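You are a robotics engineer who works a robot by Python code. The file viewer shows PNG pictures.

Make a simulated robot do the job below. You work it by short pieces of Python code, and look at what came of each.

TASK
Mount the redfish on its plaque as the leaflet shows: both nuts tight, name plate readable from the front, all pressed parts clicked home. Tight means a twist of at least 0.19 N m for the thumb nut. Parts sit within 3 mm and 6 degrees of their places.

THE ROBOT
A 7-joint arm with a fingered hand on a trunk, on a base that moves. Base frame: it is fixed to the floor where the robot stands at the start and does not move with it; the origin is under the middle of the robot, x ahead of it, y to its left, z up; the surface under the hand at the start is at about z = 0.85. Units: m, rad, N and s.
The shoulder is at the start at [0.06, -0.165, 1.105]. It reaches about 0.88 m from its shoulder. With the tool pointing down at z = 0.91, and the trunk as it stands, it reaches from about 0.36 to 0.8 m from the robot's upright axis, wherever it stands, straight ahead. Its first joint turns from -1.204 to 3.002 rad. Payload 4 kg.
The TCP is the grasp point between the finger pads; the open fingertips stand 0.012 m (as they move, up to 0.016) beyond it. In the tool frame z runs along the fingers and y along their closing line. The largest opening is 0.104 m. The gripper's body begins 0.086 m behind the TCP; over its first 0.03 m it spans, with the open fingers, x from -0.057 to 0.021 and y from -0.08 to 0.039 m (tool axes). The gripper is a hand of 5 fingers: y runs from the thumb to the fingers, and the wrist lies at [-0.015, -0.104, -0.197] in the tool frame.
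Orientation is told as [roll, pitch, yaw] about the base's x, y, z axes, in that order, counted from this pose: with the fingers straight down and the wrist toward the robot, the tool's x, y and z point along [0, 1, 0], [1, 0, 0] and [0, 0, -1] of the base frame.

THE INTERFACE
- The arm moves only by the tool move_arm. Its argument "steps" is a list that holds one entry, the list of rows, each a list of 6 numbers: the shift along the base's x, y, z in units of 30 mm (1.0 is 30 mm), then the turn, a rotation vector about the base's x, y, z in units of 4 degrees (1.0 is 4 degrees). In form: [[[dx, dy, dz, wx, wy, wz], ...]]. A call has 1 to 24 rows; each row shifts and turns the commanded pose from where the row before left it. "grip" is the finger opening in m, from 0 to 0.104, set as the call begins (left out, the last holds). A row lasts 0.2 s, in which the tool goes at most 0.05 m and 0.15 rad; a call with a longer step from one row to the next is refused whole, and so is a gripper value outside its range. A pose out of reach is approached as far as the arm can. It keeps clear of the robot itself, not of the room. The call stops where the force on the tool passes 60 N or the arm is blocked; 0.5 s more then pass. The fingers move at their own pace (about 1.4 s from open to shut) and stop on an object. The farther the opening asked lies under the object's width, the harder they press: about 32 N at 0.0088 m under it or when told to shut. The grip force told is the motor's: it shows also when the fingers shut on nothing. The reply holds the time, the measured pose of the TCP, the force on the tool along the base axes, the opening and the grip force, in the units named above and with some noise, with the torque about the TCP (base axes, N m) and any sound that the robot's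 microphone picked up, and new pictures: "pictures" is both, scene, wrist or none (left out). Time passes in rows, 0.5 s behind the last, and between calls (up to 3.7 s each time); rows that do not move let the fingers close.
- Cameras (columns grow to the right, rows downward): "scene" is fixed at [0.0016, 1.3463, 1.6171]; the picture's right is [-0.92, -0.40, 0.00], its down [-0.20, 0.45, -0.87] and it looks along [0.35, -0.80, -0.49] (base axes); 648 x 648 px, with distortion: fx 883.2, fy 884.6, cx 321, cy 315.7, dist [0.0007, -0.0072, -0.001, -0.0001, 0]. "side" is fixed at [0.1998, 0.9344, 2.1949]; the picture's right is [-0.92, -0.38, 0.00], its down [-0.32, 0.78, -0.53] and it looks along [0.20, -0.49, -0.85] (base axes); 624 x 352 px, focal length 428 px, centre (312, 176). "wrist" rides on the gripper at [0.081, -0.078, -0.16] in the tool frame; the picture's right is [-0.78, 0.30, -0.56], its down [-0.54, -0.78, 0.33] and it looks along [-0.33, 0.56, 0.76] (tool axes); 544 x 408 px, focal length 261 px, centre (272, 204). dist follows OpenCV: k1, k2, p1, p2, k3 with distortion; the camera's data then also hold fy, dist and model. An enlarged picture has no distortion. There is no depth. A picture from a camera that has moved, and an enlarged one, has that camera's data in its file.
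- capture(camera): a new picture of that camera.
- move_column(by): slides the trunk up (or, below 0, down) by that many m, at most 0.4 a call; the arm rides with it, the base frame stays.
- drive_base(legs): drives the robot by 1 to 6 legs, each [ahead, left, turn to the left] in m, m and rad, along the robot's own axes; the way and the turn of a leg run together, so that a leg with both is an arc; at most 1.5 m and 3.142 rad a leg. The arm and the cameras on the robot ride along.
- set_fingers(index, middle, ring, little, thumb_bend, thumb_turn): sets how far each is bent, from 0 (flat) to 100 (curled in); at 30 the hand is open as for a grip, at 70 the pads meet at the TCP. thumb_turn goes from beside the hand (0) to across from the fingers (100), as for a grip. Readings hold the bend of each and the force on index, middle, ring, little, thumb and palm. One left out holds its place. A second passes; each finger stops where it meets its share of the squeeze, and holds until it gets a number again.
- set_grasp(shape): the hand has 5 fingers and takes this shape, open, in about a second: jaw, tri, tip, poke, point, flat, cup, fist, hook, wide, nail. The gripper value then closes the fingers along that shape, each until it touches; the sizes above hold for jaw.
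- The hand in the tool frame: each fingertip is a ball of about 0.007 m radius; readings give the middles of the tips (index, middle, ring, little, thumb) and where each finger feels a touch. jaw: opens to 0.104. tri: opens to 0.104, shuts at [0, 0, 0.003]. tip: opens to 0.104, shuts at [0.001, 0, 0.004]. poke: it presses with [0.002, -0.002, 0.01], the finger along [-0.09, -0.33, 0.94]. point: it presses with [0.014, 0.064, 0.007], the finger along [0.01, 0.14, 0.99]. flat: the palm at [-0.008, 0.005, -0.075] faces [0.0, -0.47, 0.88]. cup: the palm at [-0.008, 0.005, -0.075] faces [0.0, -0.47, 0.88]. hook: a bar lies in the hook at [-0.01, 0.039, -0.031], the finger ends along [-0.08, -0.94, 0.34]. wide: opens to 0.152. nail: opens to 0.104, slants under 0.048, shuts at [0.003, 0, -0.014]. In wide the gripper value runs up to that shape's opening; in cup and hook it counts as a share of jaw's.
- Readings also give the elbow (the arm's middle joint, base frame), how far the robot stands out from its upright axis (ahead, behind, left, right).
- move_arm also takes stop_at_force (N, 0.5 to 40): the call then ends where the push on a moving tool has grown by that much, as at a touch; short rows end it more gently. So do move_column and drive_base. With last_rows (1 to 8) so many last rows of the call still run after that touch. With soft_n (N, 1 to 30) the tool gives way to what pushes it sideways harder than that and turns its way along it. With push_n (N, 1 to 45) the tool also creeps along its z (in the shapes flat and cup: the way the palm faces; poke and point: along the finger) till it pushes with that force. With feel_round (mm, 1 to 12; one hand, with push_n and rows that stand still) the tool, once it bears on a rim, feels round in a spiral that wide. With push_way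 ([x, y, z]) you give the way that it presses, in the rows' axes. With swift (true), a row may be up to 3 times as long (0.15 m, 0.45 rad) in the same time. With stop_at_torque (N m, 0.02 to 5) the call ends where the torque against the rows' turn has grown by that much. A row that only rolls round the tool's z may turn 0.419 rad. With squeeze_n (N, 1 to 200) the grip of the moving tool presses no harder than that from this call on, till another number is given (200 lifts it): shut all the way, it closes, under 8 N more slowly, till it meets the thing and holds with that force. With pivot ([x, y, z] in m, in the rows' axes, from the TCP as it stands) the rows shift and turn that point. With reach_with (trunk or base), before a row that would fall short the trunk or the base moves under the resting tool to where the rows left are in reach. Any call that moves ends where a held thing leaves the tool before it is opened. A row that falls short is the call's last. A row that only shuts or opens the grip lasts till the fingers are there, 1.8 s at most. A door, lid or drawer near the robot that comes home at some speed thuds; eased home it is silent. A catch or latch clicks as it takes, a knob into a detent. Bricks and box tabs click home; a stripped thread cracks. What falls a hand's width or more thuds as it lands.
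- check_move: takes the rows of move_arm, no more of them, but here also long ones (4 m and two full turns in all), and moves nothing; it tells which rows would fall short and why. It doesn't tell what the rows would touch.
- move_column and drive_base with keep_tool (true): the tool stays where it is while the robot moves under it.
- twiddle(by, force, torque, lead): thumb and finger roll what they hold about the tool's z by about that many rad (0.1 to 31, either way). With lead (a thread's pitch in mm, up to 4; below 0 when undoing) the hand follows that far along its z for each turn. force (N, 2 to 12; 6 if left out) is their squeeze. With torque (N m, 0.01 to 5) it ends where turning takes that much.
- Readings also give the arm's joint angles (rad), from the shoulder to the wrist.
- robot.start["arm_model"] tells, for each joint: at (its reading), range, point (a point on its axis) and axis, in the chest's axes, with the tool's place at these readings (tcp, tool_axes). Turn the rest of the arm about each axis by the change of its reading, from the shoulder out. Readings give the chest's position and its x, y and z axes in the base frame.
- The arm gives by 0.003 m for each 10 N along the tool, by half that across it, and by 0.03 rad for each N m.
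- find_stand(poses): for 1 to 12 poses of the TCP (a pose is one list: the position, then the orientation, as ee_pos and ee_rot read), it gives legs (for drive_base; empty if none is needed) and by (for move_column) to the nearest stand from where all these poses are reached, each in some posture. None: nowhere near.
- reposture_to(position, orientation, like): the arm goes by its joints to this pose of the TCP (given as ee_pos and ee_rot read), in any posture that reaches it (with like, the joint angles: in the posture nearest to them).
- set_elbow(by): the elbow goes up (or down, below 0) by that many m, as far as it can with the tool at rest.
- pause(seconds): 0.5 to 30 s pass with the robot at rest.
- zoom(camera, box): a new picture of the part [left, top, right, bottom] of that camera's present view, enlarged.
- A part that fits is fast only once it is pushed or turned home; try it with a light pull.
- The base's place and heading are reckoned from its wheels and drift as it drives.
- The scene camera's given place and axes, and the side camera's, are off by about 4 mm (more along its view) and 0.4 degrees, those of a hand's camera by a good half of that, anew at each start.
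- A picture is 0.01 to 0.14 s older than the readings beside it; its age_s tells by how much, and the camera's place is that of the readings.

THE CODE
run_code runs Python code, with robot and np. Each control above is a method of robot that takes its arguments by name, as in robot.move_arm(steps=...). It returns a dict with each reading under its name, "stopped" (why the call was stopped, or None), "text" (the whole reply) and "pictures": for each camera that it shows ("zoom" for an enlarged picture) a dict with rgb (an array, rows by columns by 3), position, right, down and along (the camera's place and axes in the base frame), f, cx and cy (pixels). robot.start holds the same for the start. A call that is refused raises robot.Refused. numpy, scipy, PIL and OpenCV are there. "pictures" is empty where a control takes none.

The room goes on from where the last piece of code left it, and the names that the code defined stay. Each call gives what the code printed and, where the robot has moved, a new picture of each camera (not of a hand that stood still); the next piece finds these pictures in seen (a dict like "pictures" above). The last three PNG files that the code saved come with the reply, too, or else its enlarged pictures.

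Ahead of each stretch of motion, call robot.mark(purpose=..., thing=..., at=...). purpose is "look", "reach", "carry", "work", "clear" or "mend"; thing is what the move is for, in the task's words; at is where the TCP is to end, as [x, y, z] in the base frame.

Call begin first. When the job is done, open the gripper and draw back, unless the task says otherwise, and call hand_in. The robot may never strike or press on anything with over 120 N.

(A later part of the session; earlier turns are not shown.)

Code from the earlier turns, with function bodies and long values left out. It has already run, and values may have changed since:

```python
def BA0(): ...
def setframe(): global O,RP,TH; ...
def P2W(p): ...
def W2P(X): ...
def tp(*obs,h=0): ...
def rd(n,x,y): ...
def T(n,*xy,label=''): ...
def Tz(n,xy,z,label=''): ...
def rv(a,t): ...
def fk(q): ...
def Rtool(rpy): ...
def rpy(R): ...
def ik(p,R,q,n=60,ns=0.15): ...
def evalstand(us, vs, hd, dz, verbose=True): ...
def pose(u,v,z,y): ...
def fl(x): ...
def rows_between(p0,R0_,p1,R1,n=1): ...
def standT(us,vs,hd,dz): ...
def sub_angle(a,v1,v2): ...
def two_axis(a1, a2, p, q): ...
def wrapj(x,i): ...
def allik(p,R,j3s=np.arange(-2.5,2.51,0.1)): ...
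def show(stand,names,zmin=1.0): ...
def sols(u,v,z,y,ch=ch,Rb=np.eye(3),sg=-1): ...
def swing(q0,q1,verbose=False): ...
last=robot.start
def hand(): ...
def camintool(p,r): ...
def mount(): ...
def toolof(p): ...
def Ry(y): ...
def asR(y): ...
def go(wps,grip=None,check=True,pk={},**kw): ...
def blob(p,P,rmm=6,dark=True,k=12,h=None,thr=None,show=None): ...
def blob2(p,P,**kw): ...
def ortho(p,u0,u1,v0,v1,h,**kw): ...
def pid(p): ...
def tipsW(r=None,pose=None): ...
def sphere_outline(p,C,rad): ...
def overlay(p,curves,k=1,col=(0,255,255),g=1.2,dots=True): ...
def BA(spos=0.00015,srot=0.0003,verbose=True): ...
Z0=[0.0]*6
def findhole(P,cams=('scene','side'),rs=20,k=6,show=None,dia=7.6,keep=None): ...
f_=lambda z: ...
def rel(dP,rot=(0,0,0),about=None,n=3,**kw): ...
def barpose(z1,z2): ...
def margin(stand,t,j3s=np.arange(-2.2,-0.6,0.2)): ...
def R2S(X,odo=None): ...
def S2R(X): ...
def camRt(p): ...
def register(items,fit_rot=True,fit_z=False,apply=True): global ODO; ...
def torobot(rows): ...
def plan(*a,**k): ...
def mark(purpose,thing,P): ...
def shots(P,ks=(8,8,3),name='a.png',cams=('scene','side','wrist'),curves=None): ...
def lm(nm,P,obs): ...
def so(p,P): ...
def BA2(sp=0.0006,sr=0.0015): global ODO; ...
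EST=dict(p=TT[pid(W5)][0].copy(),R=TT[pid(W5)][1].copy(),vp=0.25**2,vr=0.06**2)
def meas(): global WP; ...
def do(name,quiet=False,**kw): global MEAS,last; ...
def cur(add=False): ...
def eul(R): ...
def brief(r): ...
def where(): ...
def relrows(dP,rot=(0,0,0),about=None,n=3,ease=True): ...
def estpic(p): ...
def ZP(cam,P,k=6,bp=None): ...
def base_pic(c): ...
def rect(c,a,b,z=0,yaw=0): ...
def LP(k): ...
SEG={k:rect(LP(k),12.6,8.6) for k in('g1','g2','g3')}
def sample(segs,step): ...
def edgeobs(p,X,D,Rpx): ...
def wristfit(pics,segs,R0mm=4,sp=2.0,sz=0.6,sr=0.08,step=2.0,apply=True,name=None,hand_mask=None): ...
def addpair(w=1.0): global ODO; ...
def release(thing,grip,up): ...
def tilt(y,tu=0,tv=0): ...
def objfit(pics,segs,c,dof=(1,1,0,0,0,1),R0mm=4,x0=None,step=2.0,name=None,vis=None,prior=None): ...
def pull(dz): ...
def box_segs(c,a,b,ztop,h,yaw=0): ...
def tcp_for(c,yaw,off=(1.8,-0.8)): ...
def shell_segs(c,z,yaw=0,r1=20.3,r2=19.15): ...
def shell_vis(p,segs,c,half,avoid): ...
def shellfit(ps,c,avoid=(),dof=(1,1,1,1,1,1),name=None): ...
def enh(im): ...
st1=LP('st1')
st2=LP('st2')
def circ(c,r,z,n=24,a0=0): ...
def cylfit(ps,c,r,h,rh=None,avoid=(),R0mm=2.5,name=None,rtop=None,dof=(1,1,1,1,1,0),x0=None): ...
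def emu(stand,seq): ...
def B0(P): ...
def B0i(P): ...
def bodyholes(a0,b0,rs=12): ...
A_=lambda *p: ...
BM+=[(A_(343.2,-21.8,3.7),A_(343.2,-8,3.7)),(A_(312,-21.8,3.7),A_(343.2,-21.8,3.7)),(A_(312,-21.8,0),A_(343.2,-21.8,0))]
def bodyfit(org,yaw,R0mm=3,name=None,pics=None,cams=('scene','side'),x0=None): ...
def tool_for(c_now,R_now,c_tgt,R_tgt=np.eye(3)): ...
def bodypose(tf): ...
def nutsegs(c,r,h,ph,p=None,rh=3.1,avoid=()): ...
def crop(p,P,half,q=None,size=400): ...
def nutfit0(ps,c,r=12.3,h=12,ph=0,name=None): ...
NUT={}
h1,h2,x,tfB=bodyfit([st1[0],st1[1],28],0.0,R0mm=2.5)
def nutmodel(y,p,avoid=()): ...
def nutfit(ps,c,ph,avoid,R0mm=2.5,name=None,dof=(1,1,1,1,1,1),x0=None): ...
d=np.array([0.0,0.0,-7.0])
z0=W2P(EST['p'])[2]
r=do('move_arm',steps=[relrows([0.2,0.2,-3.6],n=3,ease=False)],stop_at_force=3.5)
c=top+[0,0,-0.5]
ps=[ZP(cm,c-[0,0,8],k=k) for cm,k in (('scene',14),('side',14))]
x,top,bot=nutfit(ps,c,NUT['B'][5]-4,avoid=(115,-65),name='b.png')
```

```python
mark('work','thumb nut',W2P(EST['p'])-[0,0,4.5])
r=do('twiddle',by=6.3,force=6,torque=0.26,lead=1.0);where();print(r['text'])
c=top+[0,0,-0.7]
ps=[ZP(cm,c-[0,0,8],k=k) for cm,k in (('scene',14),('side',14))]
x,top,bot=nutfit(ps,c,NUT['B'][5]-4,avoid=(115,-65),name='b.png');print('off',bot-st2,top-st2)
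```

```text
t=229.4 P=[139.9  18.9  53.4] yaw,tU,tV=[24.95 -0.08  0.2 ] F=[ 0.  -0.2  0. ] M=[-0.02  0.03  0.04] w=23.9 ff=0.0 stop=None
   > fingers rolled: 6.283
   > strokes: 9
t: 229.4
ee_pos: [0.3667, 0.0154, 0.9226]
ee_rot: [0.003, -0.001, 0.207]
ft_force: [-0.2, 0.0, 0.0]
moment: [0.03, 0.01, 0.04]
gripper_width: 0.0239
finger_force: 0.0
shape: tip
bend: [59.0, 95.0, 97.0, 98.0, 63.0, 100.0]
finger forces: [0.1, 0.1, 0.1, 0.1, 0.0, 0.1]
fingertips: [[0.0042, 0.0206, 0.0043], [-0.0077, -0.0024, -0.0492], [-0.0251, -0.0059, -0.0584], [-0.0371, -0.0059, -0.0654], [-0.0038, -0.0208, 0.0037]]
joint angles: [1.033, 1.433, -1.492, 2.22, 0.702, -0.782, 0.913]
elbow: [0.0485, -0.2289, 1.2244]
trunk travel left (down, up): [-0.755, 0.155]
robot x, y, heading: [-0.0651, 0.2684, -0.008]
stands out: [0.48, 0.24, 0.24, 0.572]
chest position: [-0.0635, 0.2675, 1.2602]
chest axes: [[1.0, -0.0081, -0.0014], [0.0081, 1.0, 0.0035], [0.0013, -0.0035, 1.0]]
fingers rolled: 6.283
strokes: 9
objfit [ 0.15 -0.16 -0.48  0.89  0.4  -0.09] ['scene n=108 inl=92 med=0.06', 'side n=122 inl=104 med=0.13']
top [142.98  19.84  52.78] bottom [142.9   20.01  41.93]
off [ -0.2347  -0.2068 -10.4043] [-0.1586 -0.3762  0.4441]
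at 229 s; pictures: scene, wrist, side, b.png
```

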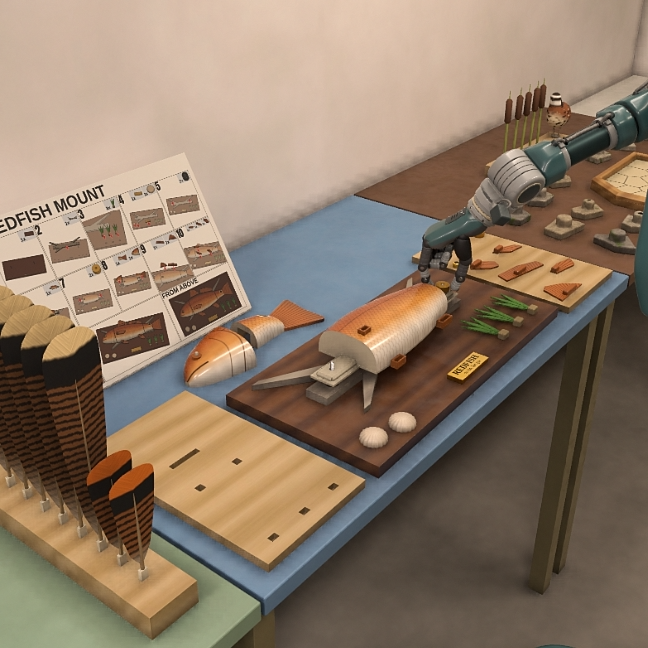

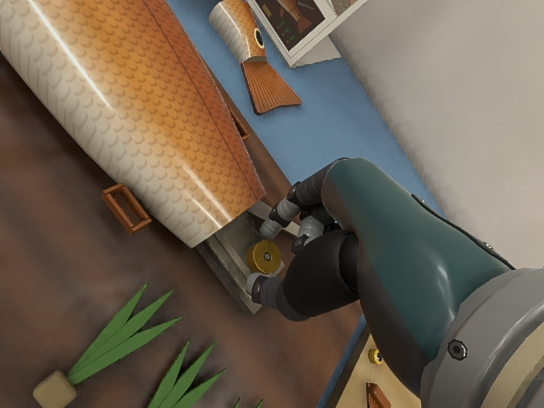

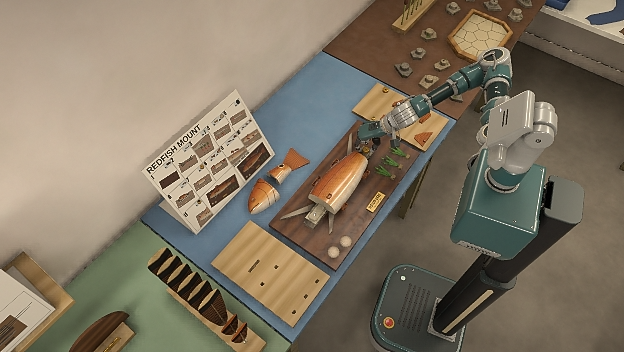

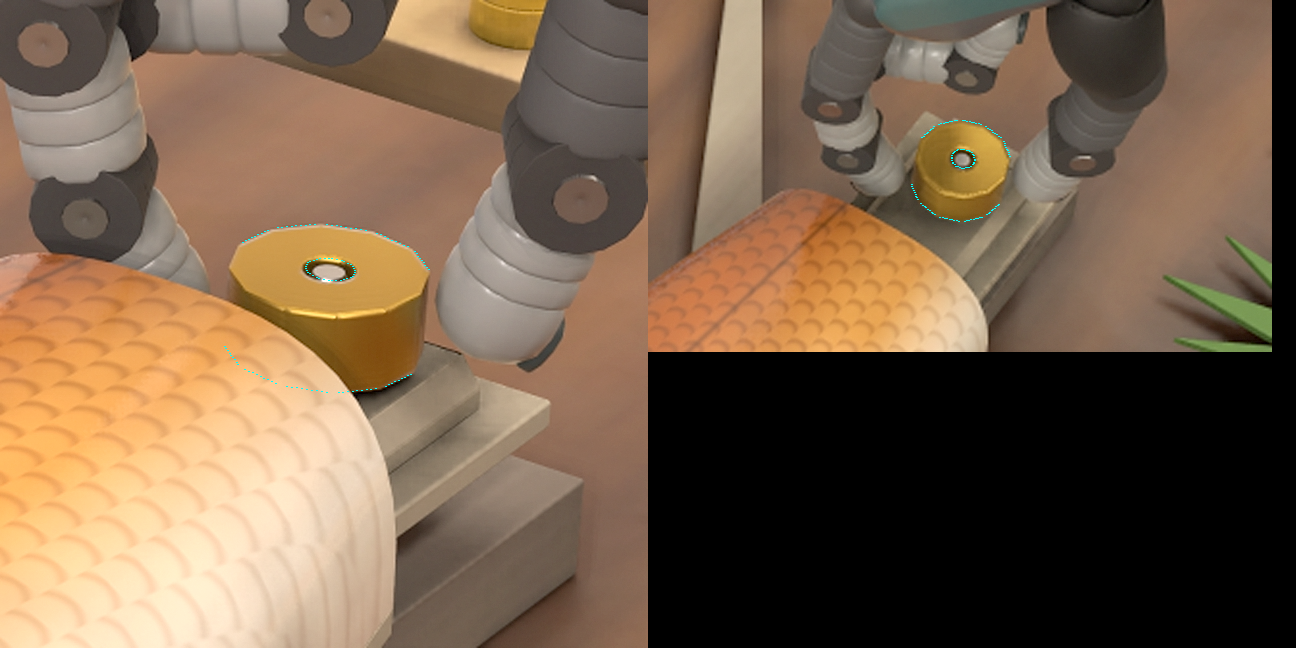

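```python
def rel_nut(c,ph):
    p=ZP('wrist',np.array(c)-[0,0,4],k=4)
    y=np.array([*c,12.58,10.85,ph,3.12])
    pw=[p,ZP('wrist',[290,20,0],k=2),ZP('wrist',[60,-20,40],k=2)]
    segs=nutmodel(y,p)+[SEG['plaque'][2]]+[SEG['trayR'][1]]+[(tfB(a),tfB(b)) for a,b in BM if 200<a[0]<270]
    return wristfit(pw,segs,R0mm=3,step=0.8,name='a.png',sz=1.0)
x_=rel_nut([st2[0]-0.2,st2[1]-0.25,top[2]],NUT['B'][5]-4)
print('nut in tool frame',EST['R'].T@(P2W(top)-EST['p'])*1000)
```

```text
wristfit d= [ 0.64  0.19  0.78  0.02 -0.    0.  ] n=588 inl=515 med=0.09 mm
tool [140.52  19.06  54.15] [24.95 -0.06  0.2 ]
nut in tool frame [-2.5635 -0.3306  1.367 ]
at 229 s; pictures: a.png
```

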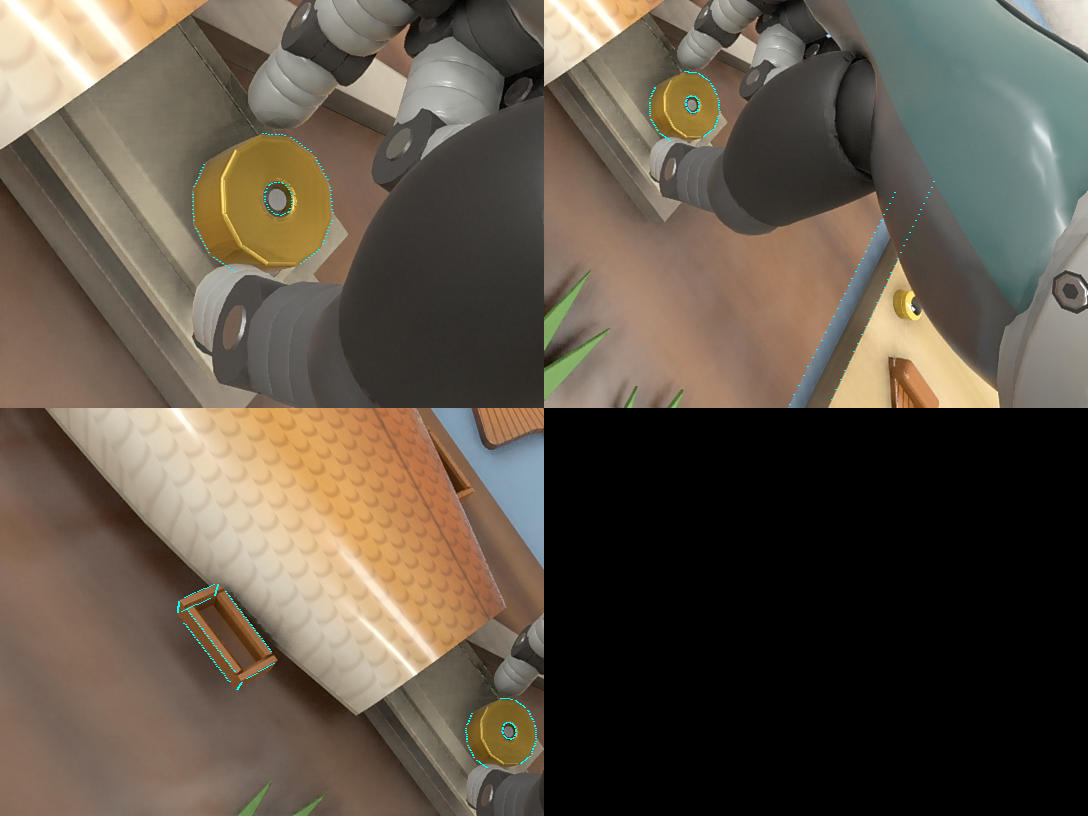

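```python
r=do('move_arm',steps=[relrows([2.7,1.1,-1.2],n=1)],squeeze_n=200);where();hand()
x_=rel_nut([st2[0]-0.2,st2[1]-0.25,top[2]],NUT['B'][5]-4)
o=EST['R'].T@(P2W(top)-EST['p'])*1000;print('nut in tool frame',o)
if np.linalg.norm(o[:2])<2:
    r=do('twiddle',by=24,force=6,torque=0.27,lead=1.0);where();print(r['text'])
    c=np.array([st2[0],st2[1],50.2])
    ps=[ZP(cm,c-[0,0,8],k=k) for cm,k in (('scene',14),('side',14))]
    x,top,bot=nutfit(ps,c,NUT['B'][5]-4,avoid=(115,-65),name='b.png');print('off',bot-st2,top-st2)
```

```text
t=230.0 P=[143.3  20.3  53.1] yaw,tU,tV=[24.94 -0.05  0.2 ] F=[-0.6  0.3  0.1] M=[ 0.    0.04 -0.03] w=29.0 ff=0.0 stop=None
bend [58.0, 93.0, 95.0, 96.0, 59.0, 100.0] forces [0.0, 0.1, 0.0, 0.0, 0.0, 0.1] 
tips [[-0.7, 20.7, 3.6], [-8.2, -3.1, -46.7], [-25.5, -7.1, -54.8], [-36.4, -7.9, -61.5], [0.0, -22.2, 2.9]] 
q [1.031, 1.436, -1.492, 2.211, 0.709, -0.773, 0.902] elbow [0.0482, -0.2277, 1.2278] chest [-0.0638, 0.267, 1.261]
wristfit d= [ 0.77 -0.03 -0.13  0.02 -0.02 -0.01] n=575 inl=495 med=0.10 mm
tool [144.11  20.26  52.95] [24.94 -0.03  0.18]
nut in tool frame [1.2008 0.0971 0.177 ]
t=291.5 P=[143.8  20.9  50.1] yaw,tU,tV=[24.87 -0.05  0.2 ] F=[-0.3 -0.3  1.1] M=[-0.01  0.01  0.01] w=34.1 ff=0.1 stop=None
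   > mean force: [0.71, -0.23, 0.21]
   > fingers rolled: 19.6
   > strokes: 30
t: 291.5
ee_pos: [0.3677, 0.0114, 0.9199]
ee_rot: [0.004, -0.002, 0.206]
ft_force: [-0.2, 0.4, 1.1]
mean force: [0.71, -0.23, 0.21]
moment: [0.01, 0.01, 0.01]
gripper_width: 0.0341
finger_force: 0.1
shape: tip
bend: [59.0, 95.0, 97.0, 98.0, 56.0, 100.0]
finger forces: [0.0, 0.0, 0.0, 0.0, 0.0, 0.0]
fingertips: [[-0.0002, 0.0208, 0.0025], [-0.0076, -0.0039, -0.0506], [-0.0244, -0.0074, -0.0588], [-0.0371, -0.0069, -0.065], [0.0001, -0.0235, 0.002]]
joint angles: [1.025, 1.433, -1.496, 2.208, 0.696, -0.768, 0.909]
elbow: [0.0483, -0.2294, 1.2263]
trunk travel left (down, up): [-0.755, 0.155]
robot x, y, heading: [-0.0651, 0.2683, -0.008]
stands out: [0.482, 0.24, 0.24, 0.572]
chest position: [-0.0637, 0.267, 1.261]
chest axes: [[1.0, -0.0083, -0.0014], [0.0083, 1.0, 0.0035], [0.0014, -0.0036, 1.0]]
fingers rolled: 19.6
strokes: 30
objfit [  0.11  -0.    -0.4    0.08  -0.39 -11.88] ['scene n=109 inl=93 med=0.04', 'side n=126 inl=116 med=0.11']
top [143.25  20.22  49.8 ] bottom [143.32  20.23  38.95]
off [  0.1861   0.005  -13.3797] [ 0.1117 -0.0015 -2.53  ]
at 292 s; pictures: scene, wrist, side, a.png, b.png
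```

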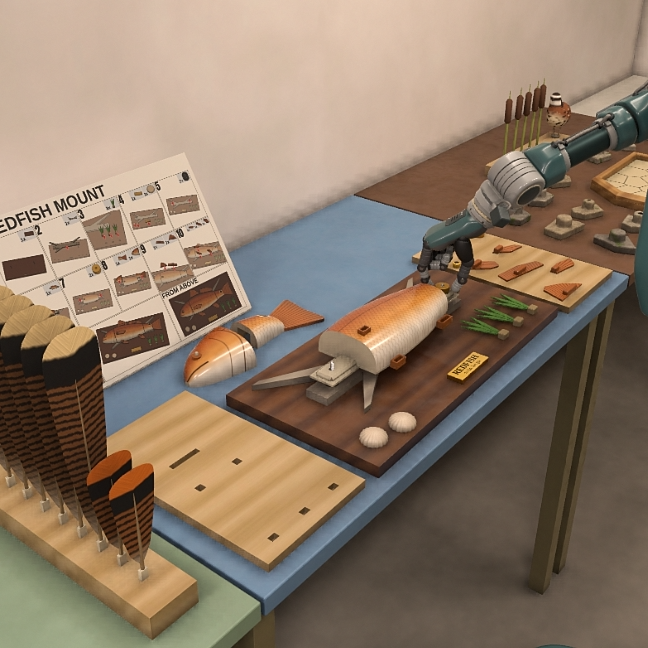

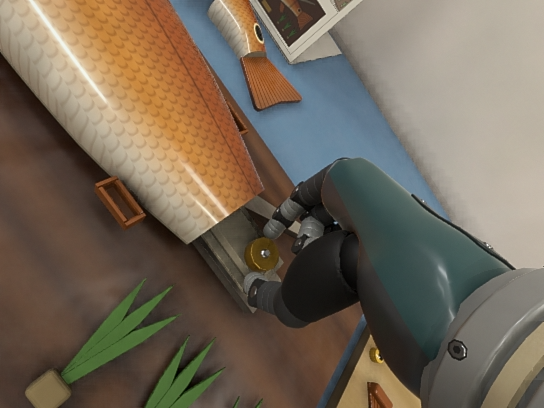

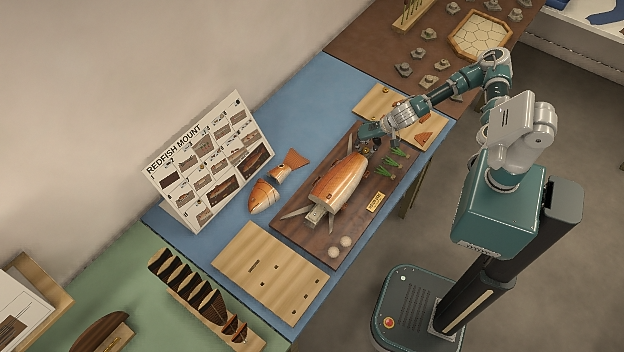

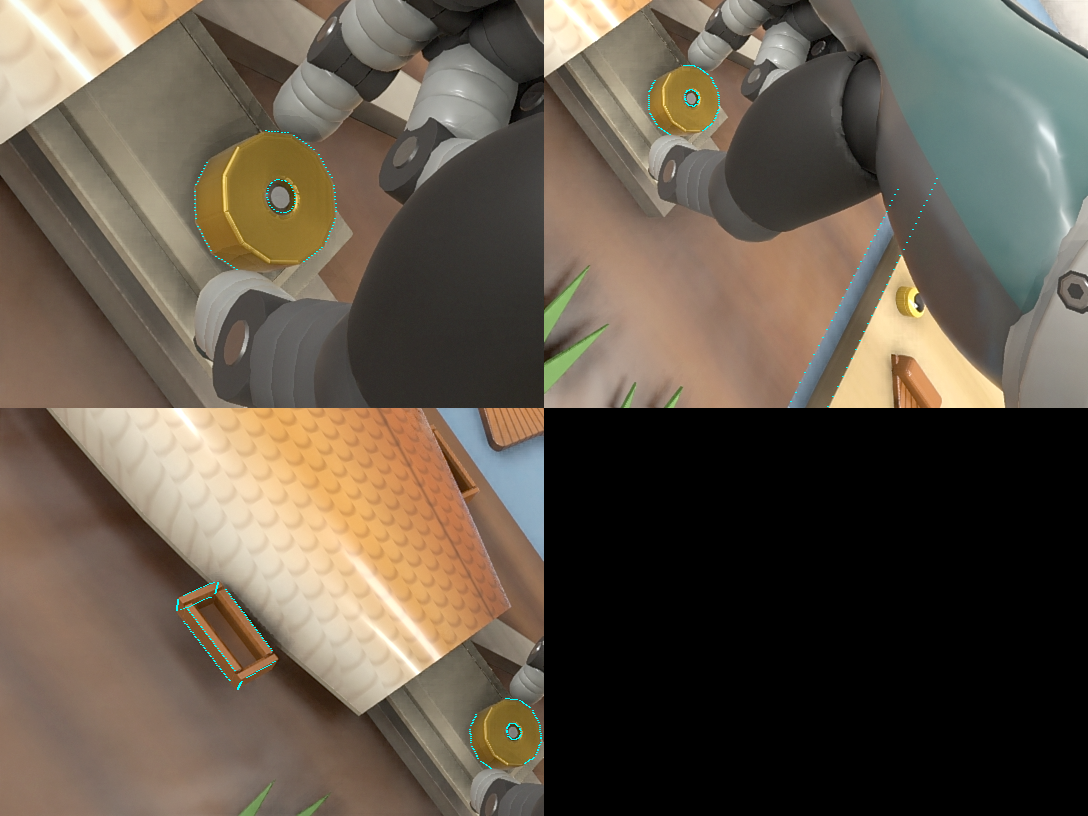

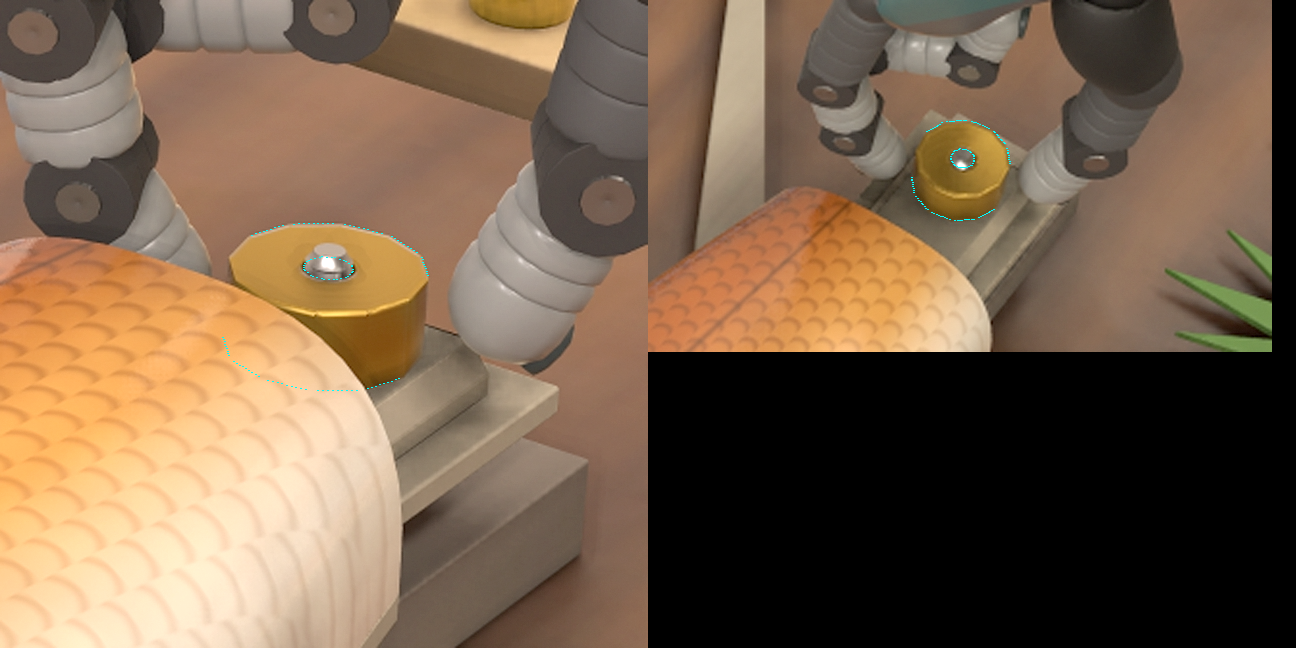

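```python
r=do('twiddle',by=4,force=6,torque=0.27,lead=1.0);where();print(r['text'])
ps=[ZP(cm,c-[0,0,8],k=k) for cm,k in (('scene',14),('side',14))]
x,top,bot=nutfit(ps,c,NUT['B'][5]-16,avoid=(115,-65),name='b.png');print('off',bot-st2,top-st2)
```

```text
t=308.5 P=[143.5  22.   48.8] yaw,tU,tV=[24.9  -0.04  0.24] F=[-0.5 -0.2 -0.3] M=[0.   0.   0.01] w=28.0 ff=0.1 stop=None
   > mean force: [0.21, -0.02, -0.01]
   > fingers rolled: 3.979
   > strokes: 7
t: 308.5
ee_pos: [0.3691, 0.0121, 0.9175]
ee_rot: [0.004, -0.002, 0.206]
ft_force: [-0.1, 0.5, -0.3]
mean force: [0.21, -0.02, -0.01]
moment: [0.0, 0.0, 0.01]
gripper_width: 0.028
finger_force: 0.1
shape: tip
bend: [60.0, 96.0, 97.0, 99.0, 61.0, 100.0]
finger forces: [0.0, 0.0, 0.1, 0.0, 0.0, 0.1]
fingertips: [[0.0059, 0.0198, 0.0041], [-0.0097, -0.0035, -0.0515], [-0.0241, -0.0063, -0.0587], [-0.0361, -0.0071, -0.0656], [-0.006, -0.0202, 0.0029]]
joint angles: [1.025, 1.431, -1.496, 2.204, 0.696, -0.766, 0.909]
elbow: [0.0495, -0.2257, 1.2274]
trunk travel left (down, up): [-0.755, 0.155]
robot x, y, heading: [-0.0649, 0.2683, -0.008]
stands out: [0.482, 0.24, 0.24, 0.572]
chest position: [-0.0635, 0.2669, 1.2609]
chest axes: [[1.0, -0.0082, -0.0015], [0.0082, 1.0, 0.0037], [0.0015, -0.0037, 1.0]]
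fingers rolled: 3.979
strokes: 7
objfit [ 2.54  1.57 -0.45 -0.13  0.72  2.55] ['scene n=93 inl=84 med=0.08', 'side n=108 inl=95 med=0.13']
top [145.68  21.79  49.75] bottom [145.54  21.77  38.9 ]
off [  2.4032   1.5449 -13.4367] [ 2.539   1.572  -2.5876]
at 308 s; pictures: scene, wrist, side, b.png
```

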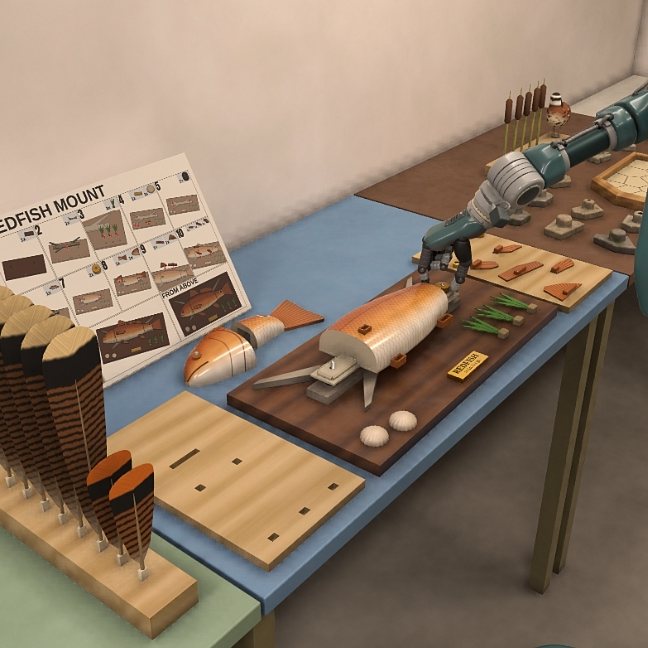

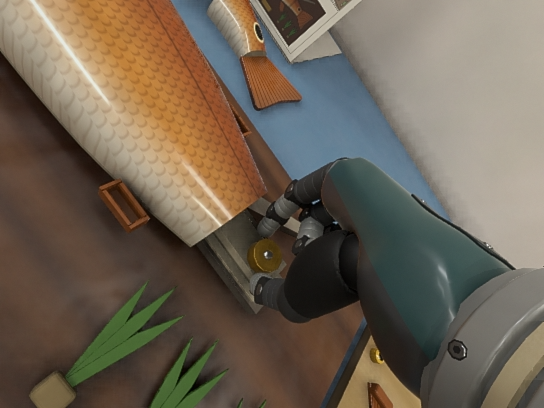

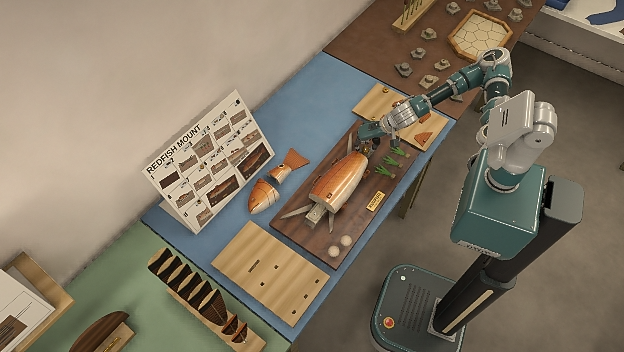

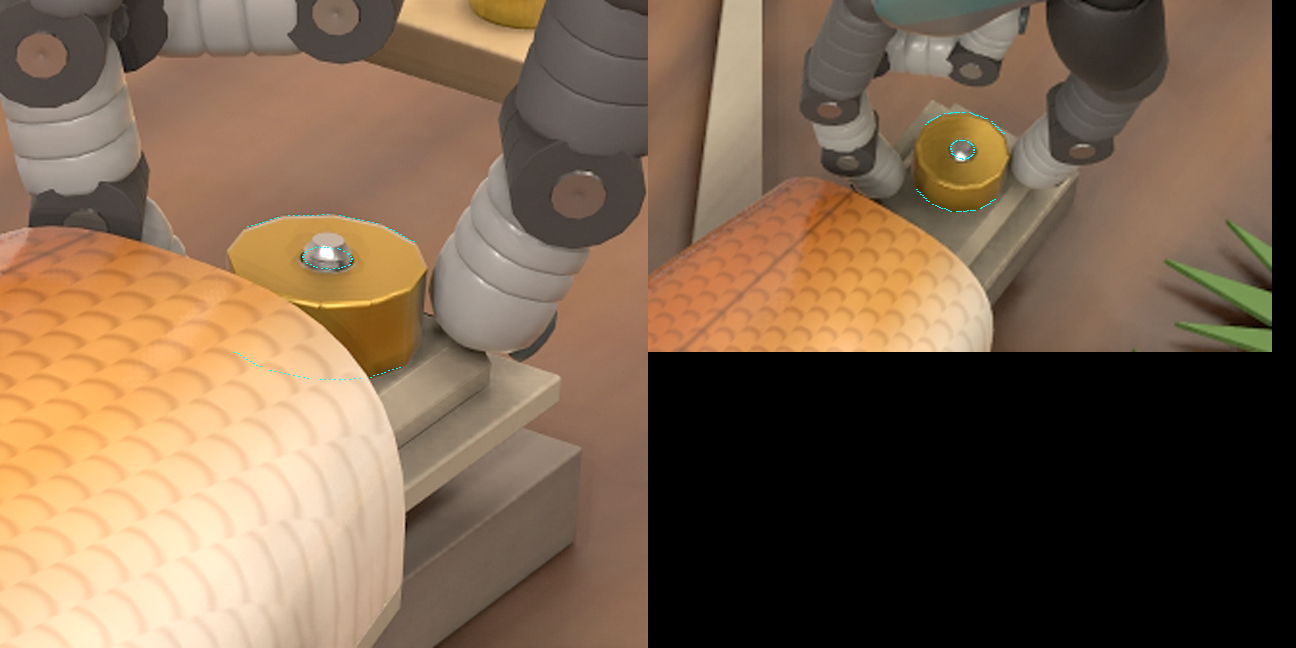

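```python
print([ (np.round(a,1),np.round(b,1)) for a,b in SEG['plaque']])
def plaquefit(name=None,segs=None):
    pts=[[-270,-140,0],[-270,140,0],[270,-140,0],[0,-150,0],[270,140,0]]
    pp=[ZP('scene',P,k=5) for P in pts]+[ZP('side',P,k=5) for P in pts]
    return objfit(pp,segs or SEG['plaque'],[0,0,0],dof=(1,1,0,0,0,1),R0mm=5,step=3.0,name=name)
xP,tfP=plaquefit()
print('studs now',tfP(st1),tfP(st2))
h1,h2,x,tfB=bodyfit(tfP(st1)*[1,1,0]+[0,0,28],xP[5],R0mm=2.5,name='b.png')
```

```text
[(array([-285.3,  139.9,   -0. ]), array([-285.2, -139.9,    0. ])), (array([-285.2, -139.9,    0. ]), array([ 285.3, -139.9,    0. ])), (array([ 285.3, -139.9,    0. ]), array([285.2, 139.9,   0. ])), (array([285.2, 139.9,   0. ]), array([-285.3,  139.9,   -0. ]))]
objfit [2.5  1.28 0.   0.   0.   0.14] ['scene n=40 inl=40 med=0.03', 'scene n=47 inl=47 med=0.06', 'scene n=56 inl=56 med=0.03', 'scene n=46 inl=46 med=0.06', 'scene n=40 inl=38 med=0.06', 'side n=66 inl=66 med=0.01', 'side n=62 inl=61 med=0.01', 'side n=62 inl=54 med=0.01', 'side n=36 inl=36 med=0.01', 'side n=67 inl=57 med=0.18']
studs now [-175.8027   20.9926   52.3328] [145.582   21.8532  52.334 ]
objfit [ 0.11  0.08 -0.11 -0.02  0.05 -0.26] ['scene n=495 inl=481 med=0.11', 'scene n=267 inl=244 med=0.09', 'side n=498 inl=391 med=0.15', 'side n=262 inl=205 med=0.14']
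bottom of holes [-175.69   21.81   28.03] [145.51  21.13  27.76] yaw -0.12
at 308 s; pictures: b.png
```

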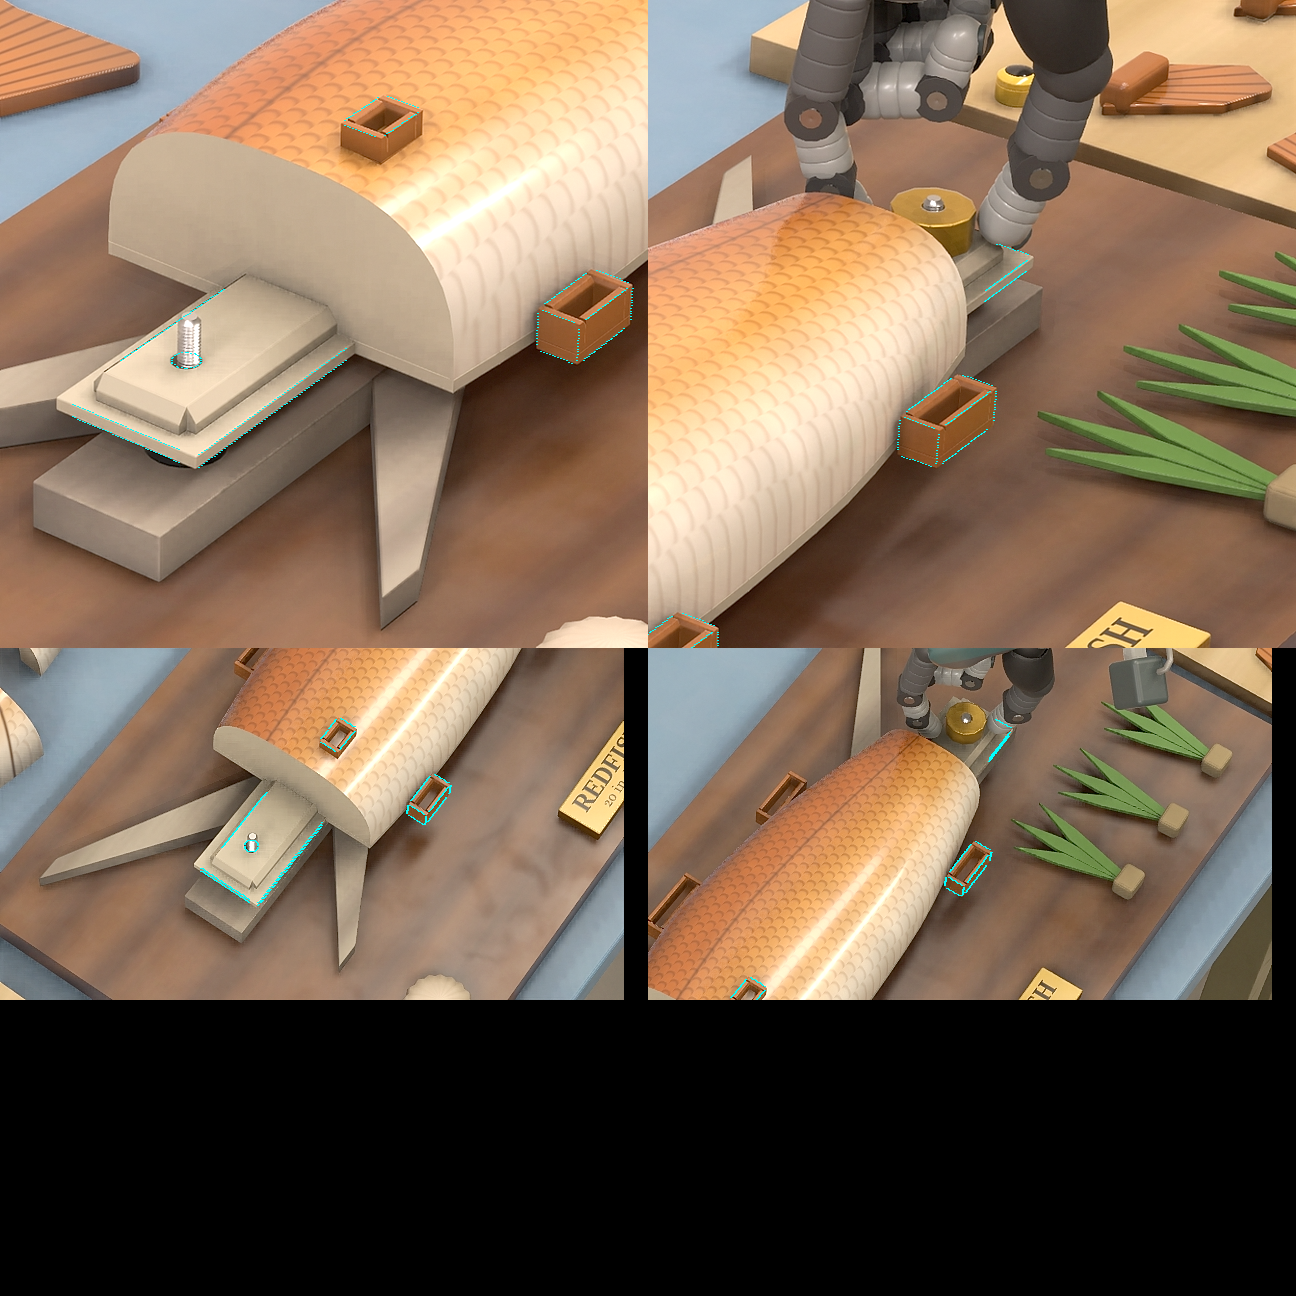

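```python
st1_0,st2_0=st1.copy(),st2.copy();SEG['plaque0']=list(SEG['plaque'])
def replaque():
    global st1,st2,xP,tfP
    pts=[[-270,-140,0],[-270,140,0],[270,-140,0],[0,-150,0],[270,140,0]]
    pp=[ZP('scene',P,k=5) for P in pts]+[ZP('side',P,k=5) for P in pts]
    xP,tfP=objfit(pp,SEG['plaque0'],[0,0,0],dof=(1,1,0,0,0,1),R0mm=4,step=3.0,x0=xP)
    st1,st2=tfP(st1_0),tfP(st2_0);SEG['plaque']=[(tfP(a),tfP(b)) for a,b in SEG['plaque0']];print('studs',st1,st2)
replaque()
phN=NUT['B'][5]-16+2.55
x_=rel_nut([st2[0],st2[1],49.8],phN)
P=W2P(EST['p']);d=np.array([st2[0],st2[1],49.9])-P;print(d)
r=do('move_arm',steps=[relrows(d,rot=(0,0,12-eul(EST['R'])[0]),n=3)],grip=0.032);where();hand()
x_=rel_nut([st2[0],st2[1],49.8],phN)
print('nut in tool frame',EST['R'].T@(P2W([st2[0],st2[1],49.8])-EST['p'])*1000)
```

```text
objfit [2.5  1.28 0.   0.   0.   0.14] ['scene n=40 inl=40 med=0.05', 'scene n=47 inl=47 med=0.06', 'scene n=56 inl=56 med=0.02', 'scene n=46 inl=46 med=0.06', 'scene n=40 inl=38 med=0.07', 'side n=66 inl=66 med=0.01', 'side n=62 inl=62 med=0.01', 'side n=63 inl=54 med=0.01', 'side n=36 inl=36 med=0.01', 'side n=68 inl=56 med=0.19']
studs [-175.7998   20.9968   52.3328] [145.5849  21.8509  52.334 ]
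wristfit d= [ 0.56 -0.93  0.13  0.01  0.01  0.04] n=607 inl=511 med=0.09 mm
tool [144.08  21.1   48.9 ] [24.94 -0.03  0.25]
[1.5071 0.7464 0.9974]
t=309.5 P=[145.4  21.8  49.8] yaw,tU,tV=[12.07  0.01  0.21] F=[ 0.4 -0.7 -0.3] M=[-0.04  0.   -0.01] w=31.2 ff=0.0 stop=None
bend [57.0, 93.0, 95.0, 96.0, 58.0, 100.0] forces [0.1, 0.0, 0.1, 0.0, 0.0, 0.0] 
tips [[0.0, 23.5, 4.1], [-9.5, -2.9, -46.7], [-24.9, -7.3, -55.0], [-36.5, -8.1, -62.3], [-0.4, -24.1, 3.3]] 
q [0.993, 1.393, -1.47, 2.25, 0.559, -0.953, 1.206] elbow [0.0576, -0.2251, 1.2185] chest [-0.0637, 0.2672, 1.261]
wristfit d= [-1.03 -0.66 -0.    0.02 -0.06  0.16] n=545 inl=490 med=0.12 mm
tool [144.33  21.14  49.82] [12.22  0.03  0.15]
nut in tool frame [-1.3763  0.4342  0.0203]
at 310 s; pictures: scene, wrist, side, a.png
```

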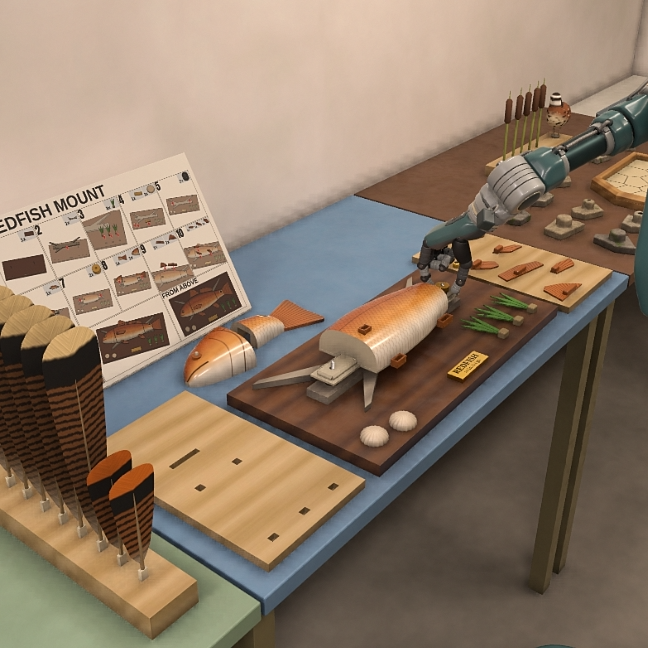

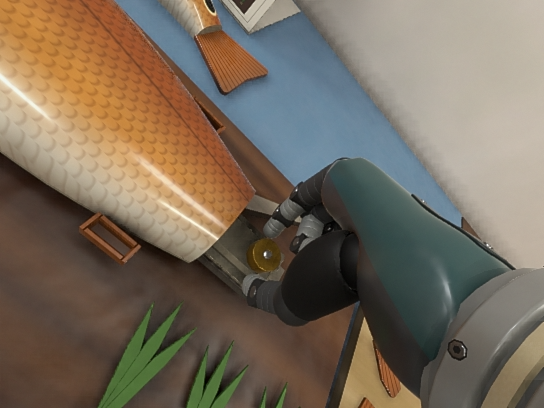

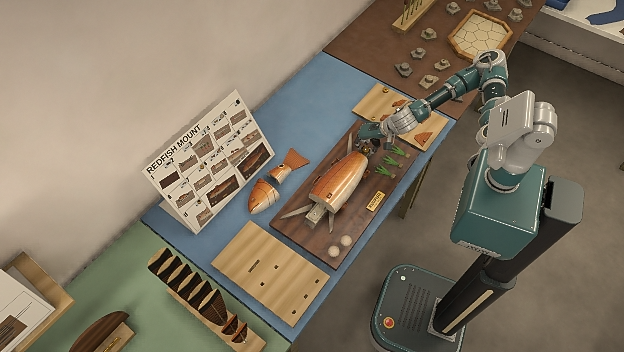

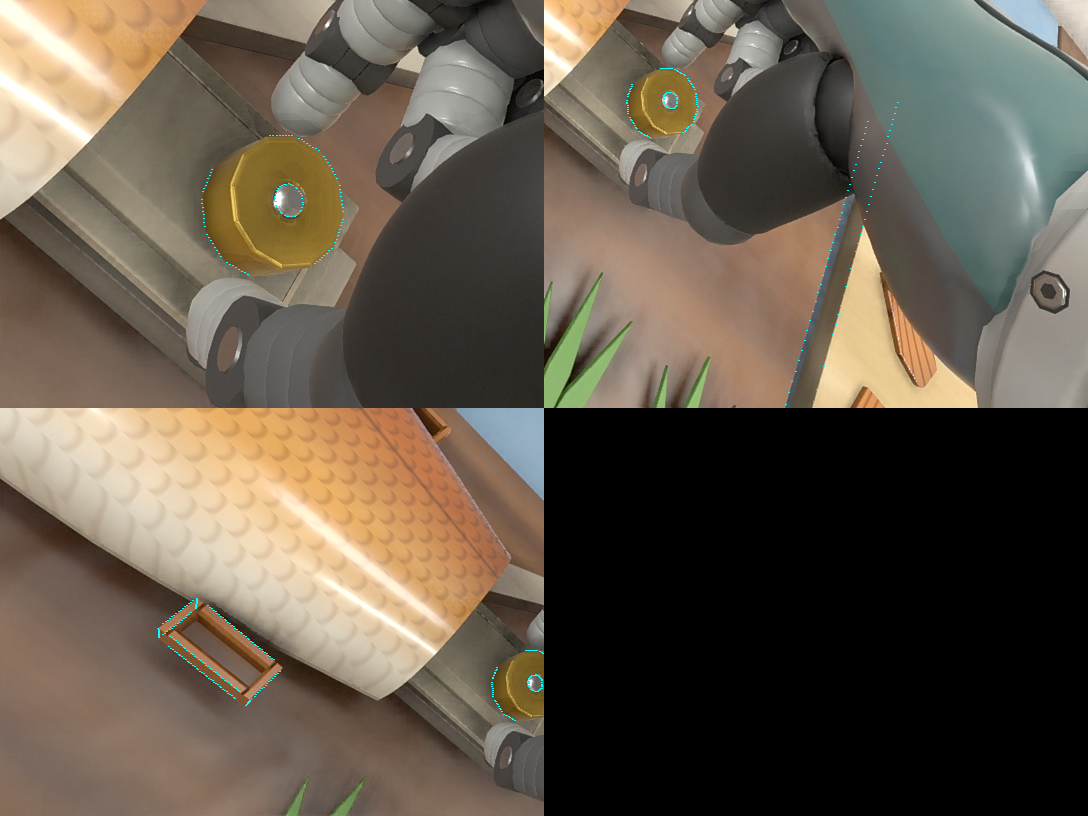

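```python
r=do('move_arm',steps=[[Z0]],grip=0.0,squeeze_n=28);hand()
ps=shots([st2[0],st2[1],45],ks=(14,14,4))
x,top,bot=nutfit(ps[:2],[st2[0],st2[1],49.8],phN,avoid=(102,-78))
```

```text
t=310.8 P=[144.3  21.2  49.7] yaw,tU,tV=[12.18 -0.    0.11] F=[ 0.9  1.9 -0.3] M=[ 0.04 -0.   -0.08] w=16.2 ff=27.5 stop=None
   > mean force: [0.47, -0.44, 0.42]
   > touch: [[0.0009, 0.0115, 0.0036], -, -, -, [0.0001, -0.0127, 0.0032]]
bend [63.0, 96.0, 98.0, 99.0, 63.0, 100.0] forces [27.2, 0.0, 0.1, 0.0, 25.7, 0.0] 
tips [[-0.1, 15.0, 3.6], [-8.6, -2.9, -52.1], [-24.3, -7.4, -58.8], [-36.7, -8.2, -66.2], [1.6, -15.8, 3.6]] 
q [0.993, 1.393, -1.47, 2.25, 0.555, -0.955, 1.208] elbow [0.0576, -0.2251, 1.2185] chest [-0.0633, 0.2669, 1.261]
objfit [ 0.1  -0.07 -0.01 -0.14  0.8   0.22] ['scene n=102 inl=81 med=0.06', 'side n=115 inl=106 med=0.11']
top [145.69  21.78  49.79] bottom [145.53  21.75  38.94]
at 311 s; pictures: scene, wrist, side, a.png
```

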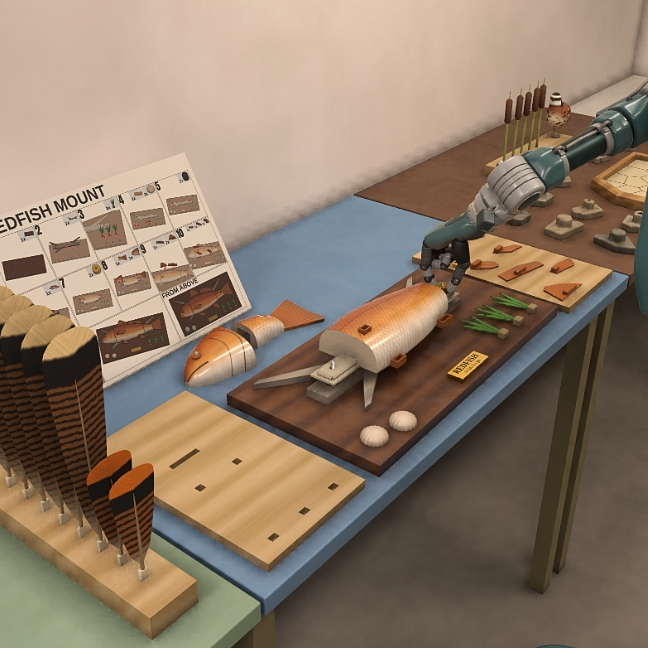

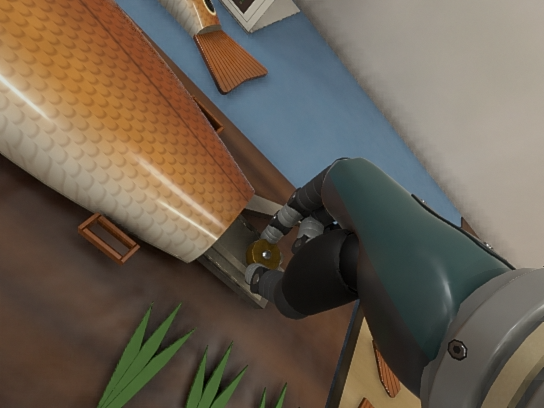

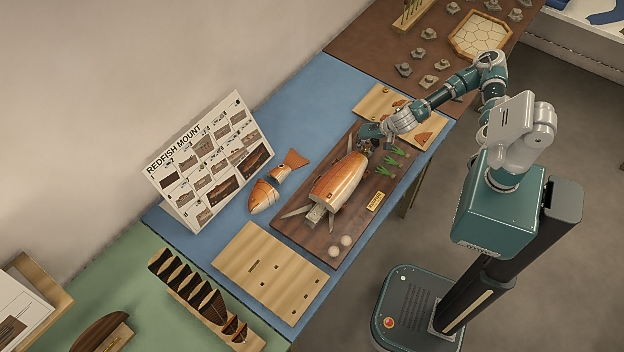

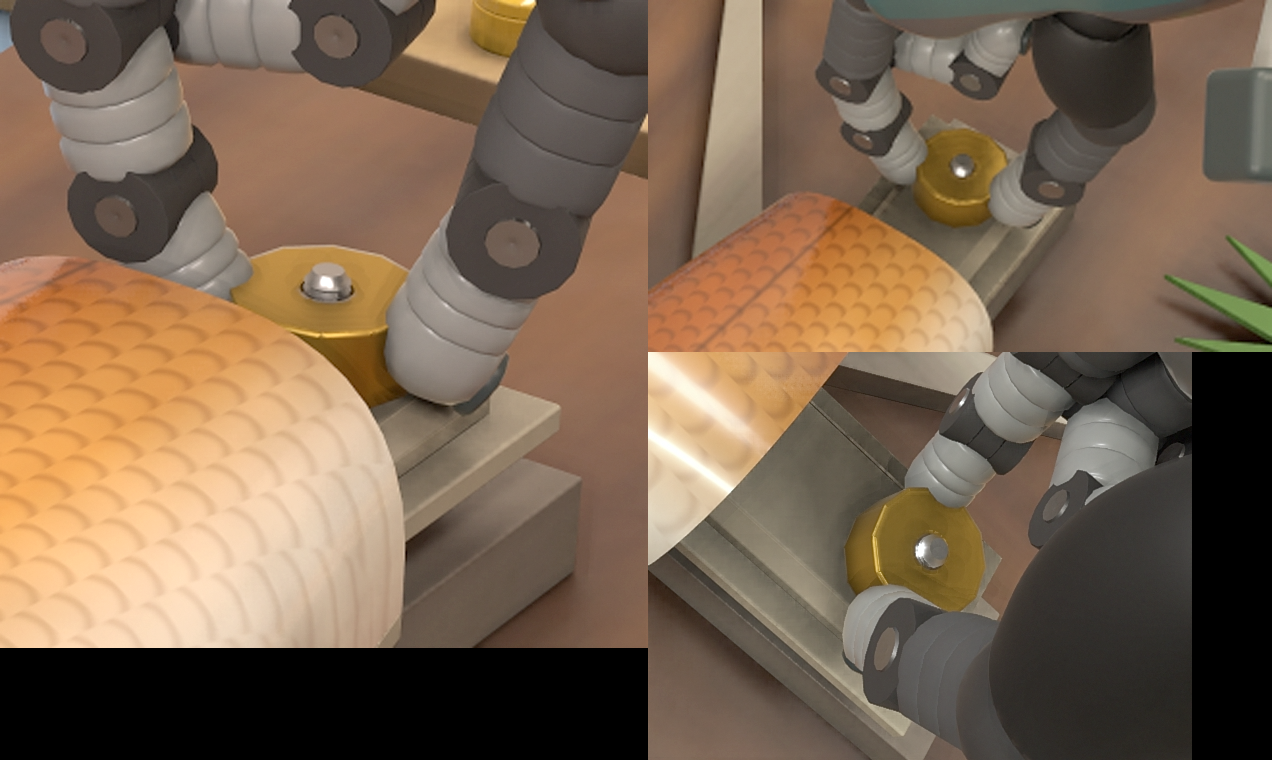

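```python
def turnrows(deg,n,c):
    t=(W2P(EST['p'])-np.array(c,float))*[1,1,0];rows=[]
    for i in range(n):
        t2=rv([0,0,1],np.radians(deg/n))@t;rows.append(np.concatenate([RP@(t2-t)/30,RP@np.array([0,0,deg/n/4])]));t=t2
    return torobot(rows)
r=do('move_arm',steps=[turnrows(-40,22,st2)],stop_at_torque=0.30);where();hand();print(r['text'])
ps=shots([st2[0],st2[1],45],ks=(14,14,4))
x,top,bot=nutfit(ps[:2],[st2[0],st2[1],49.8],phN,avoid=(90,-90))
```

```text
t=315.7 P=[144.5  21.4  50.2] yaw,tU,tV=[-12.64   0.26   0.09] F=[-1.4  2.4  0.3] M=[ 0.06 -0.02  0.4 ] w=14.8 ff=28.0 stop=stopped in row 15: the torque grew by the amount asked; the commanded pose is now the measured one
   > touch: [[0.0004, 0.0122, 0.004], -, -, -, [-0.001, -0.0112, 0.0017]]
   > stopped in row 15: the torque grew by the amount asked; the commanded pose is now the measured one
bend [63.0, 100.0, 100.0, 100.0, 63.0, 100.0] forces [31.1, 0.0, 0.0, 0.1, 29.2, 0.0] 
tips [[1.8, 15.4, 3.9], [-7.9, -1.8, -58.0], [-23.9, -3.8, -66.7], [-36.3, -6.1, -71.1], [-2.4, -16.1, 2.1]] 
q [0.956, 1.265, -1.421, 2.281, 0.475, -1.356, 1.632] elbow [0.094, -0.2137, 1.1915] chest [-0.0621, 0.2675, 1.2593]
t: 315.7
ee_pos: [0.3688, 0.0105, 0.9197]
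ee_rot: [0.002, -0.005, -0.451]
ft_force: [2.7, 0.8, 0.3]
moment: [-0.03, -0.05, 0.4]
gripper_width: 0.0148
finger_force: 28.0
shape: tip
bend: [63.0, 100.0, 100.0, 100.0, 63.0, 100.0]
finger forces: [31.1, 0.0, 0.0, 0.1, 29.2, 0.0]
fingertips: [[0.0018, 0.0154, 0.0039], [-0.0079, -0.0018, -0.058], [-0.0239, -0.0038, -0.0667], [-0.0363, -0.0061, -0.0711], [-0.0024, -0.0161, 0.0021]]
touch: [[0.0004, 0.0122, 0.004], -, -, -, [-0.001, -0.0112, 0.0017]]
joint angles: [0.956, 1.265, -1.421, 2.281, 0.475, -1.356, 1.632]
elbow: [0.094, -0.2137, 1.1915]
joints allow a turn about the tool's z of: [1.396, -4.363]
trunk travel left (down, up): [-0.755, 0.155]
robot x, y, heading: [-0.0651, 0.2684, -0.008]
stands out: [0.479, 0.24, 0.24, 0.555]
chest position: [-0.0621, 0.2675, 1.2593]
chest axes: [[1.0, -0.0083, -0.0021], [0.0083, 1.0, 0.0033], [0.0021, -0.0033, 1.0]]
stopped in row 15: the torque grew by the amount asked; the commanded pose is now the measured one
objfit [ 0.01  0.01  0.04 -0.23  0.87 -0.75] ['scene n=81 inl=61 med=0.11', 'side n=91 inl=77 med=0.14']
top [145.59  21.87  49.84] bottom [145.43  21.82  38.99]
at 316 s; pictures: scene, wrist, side, a.png
```

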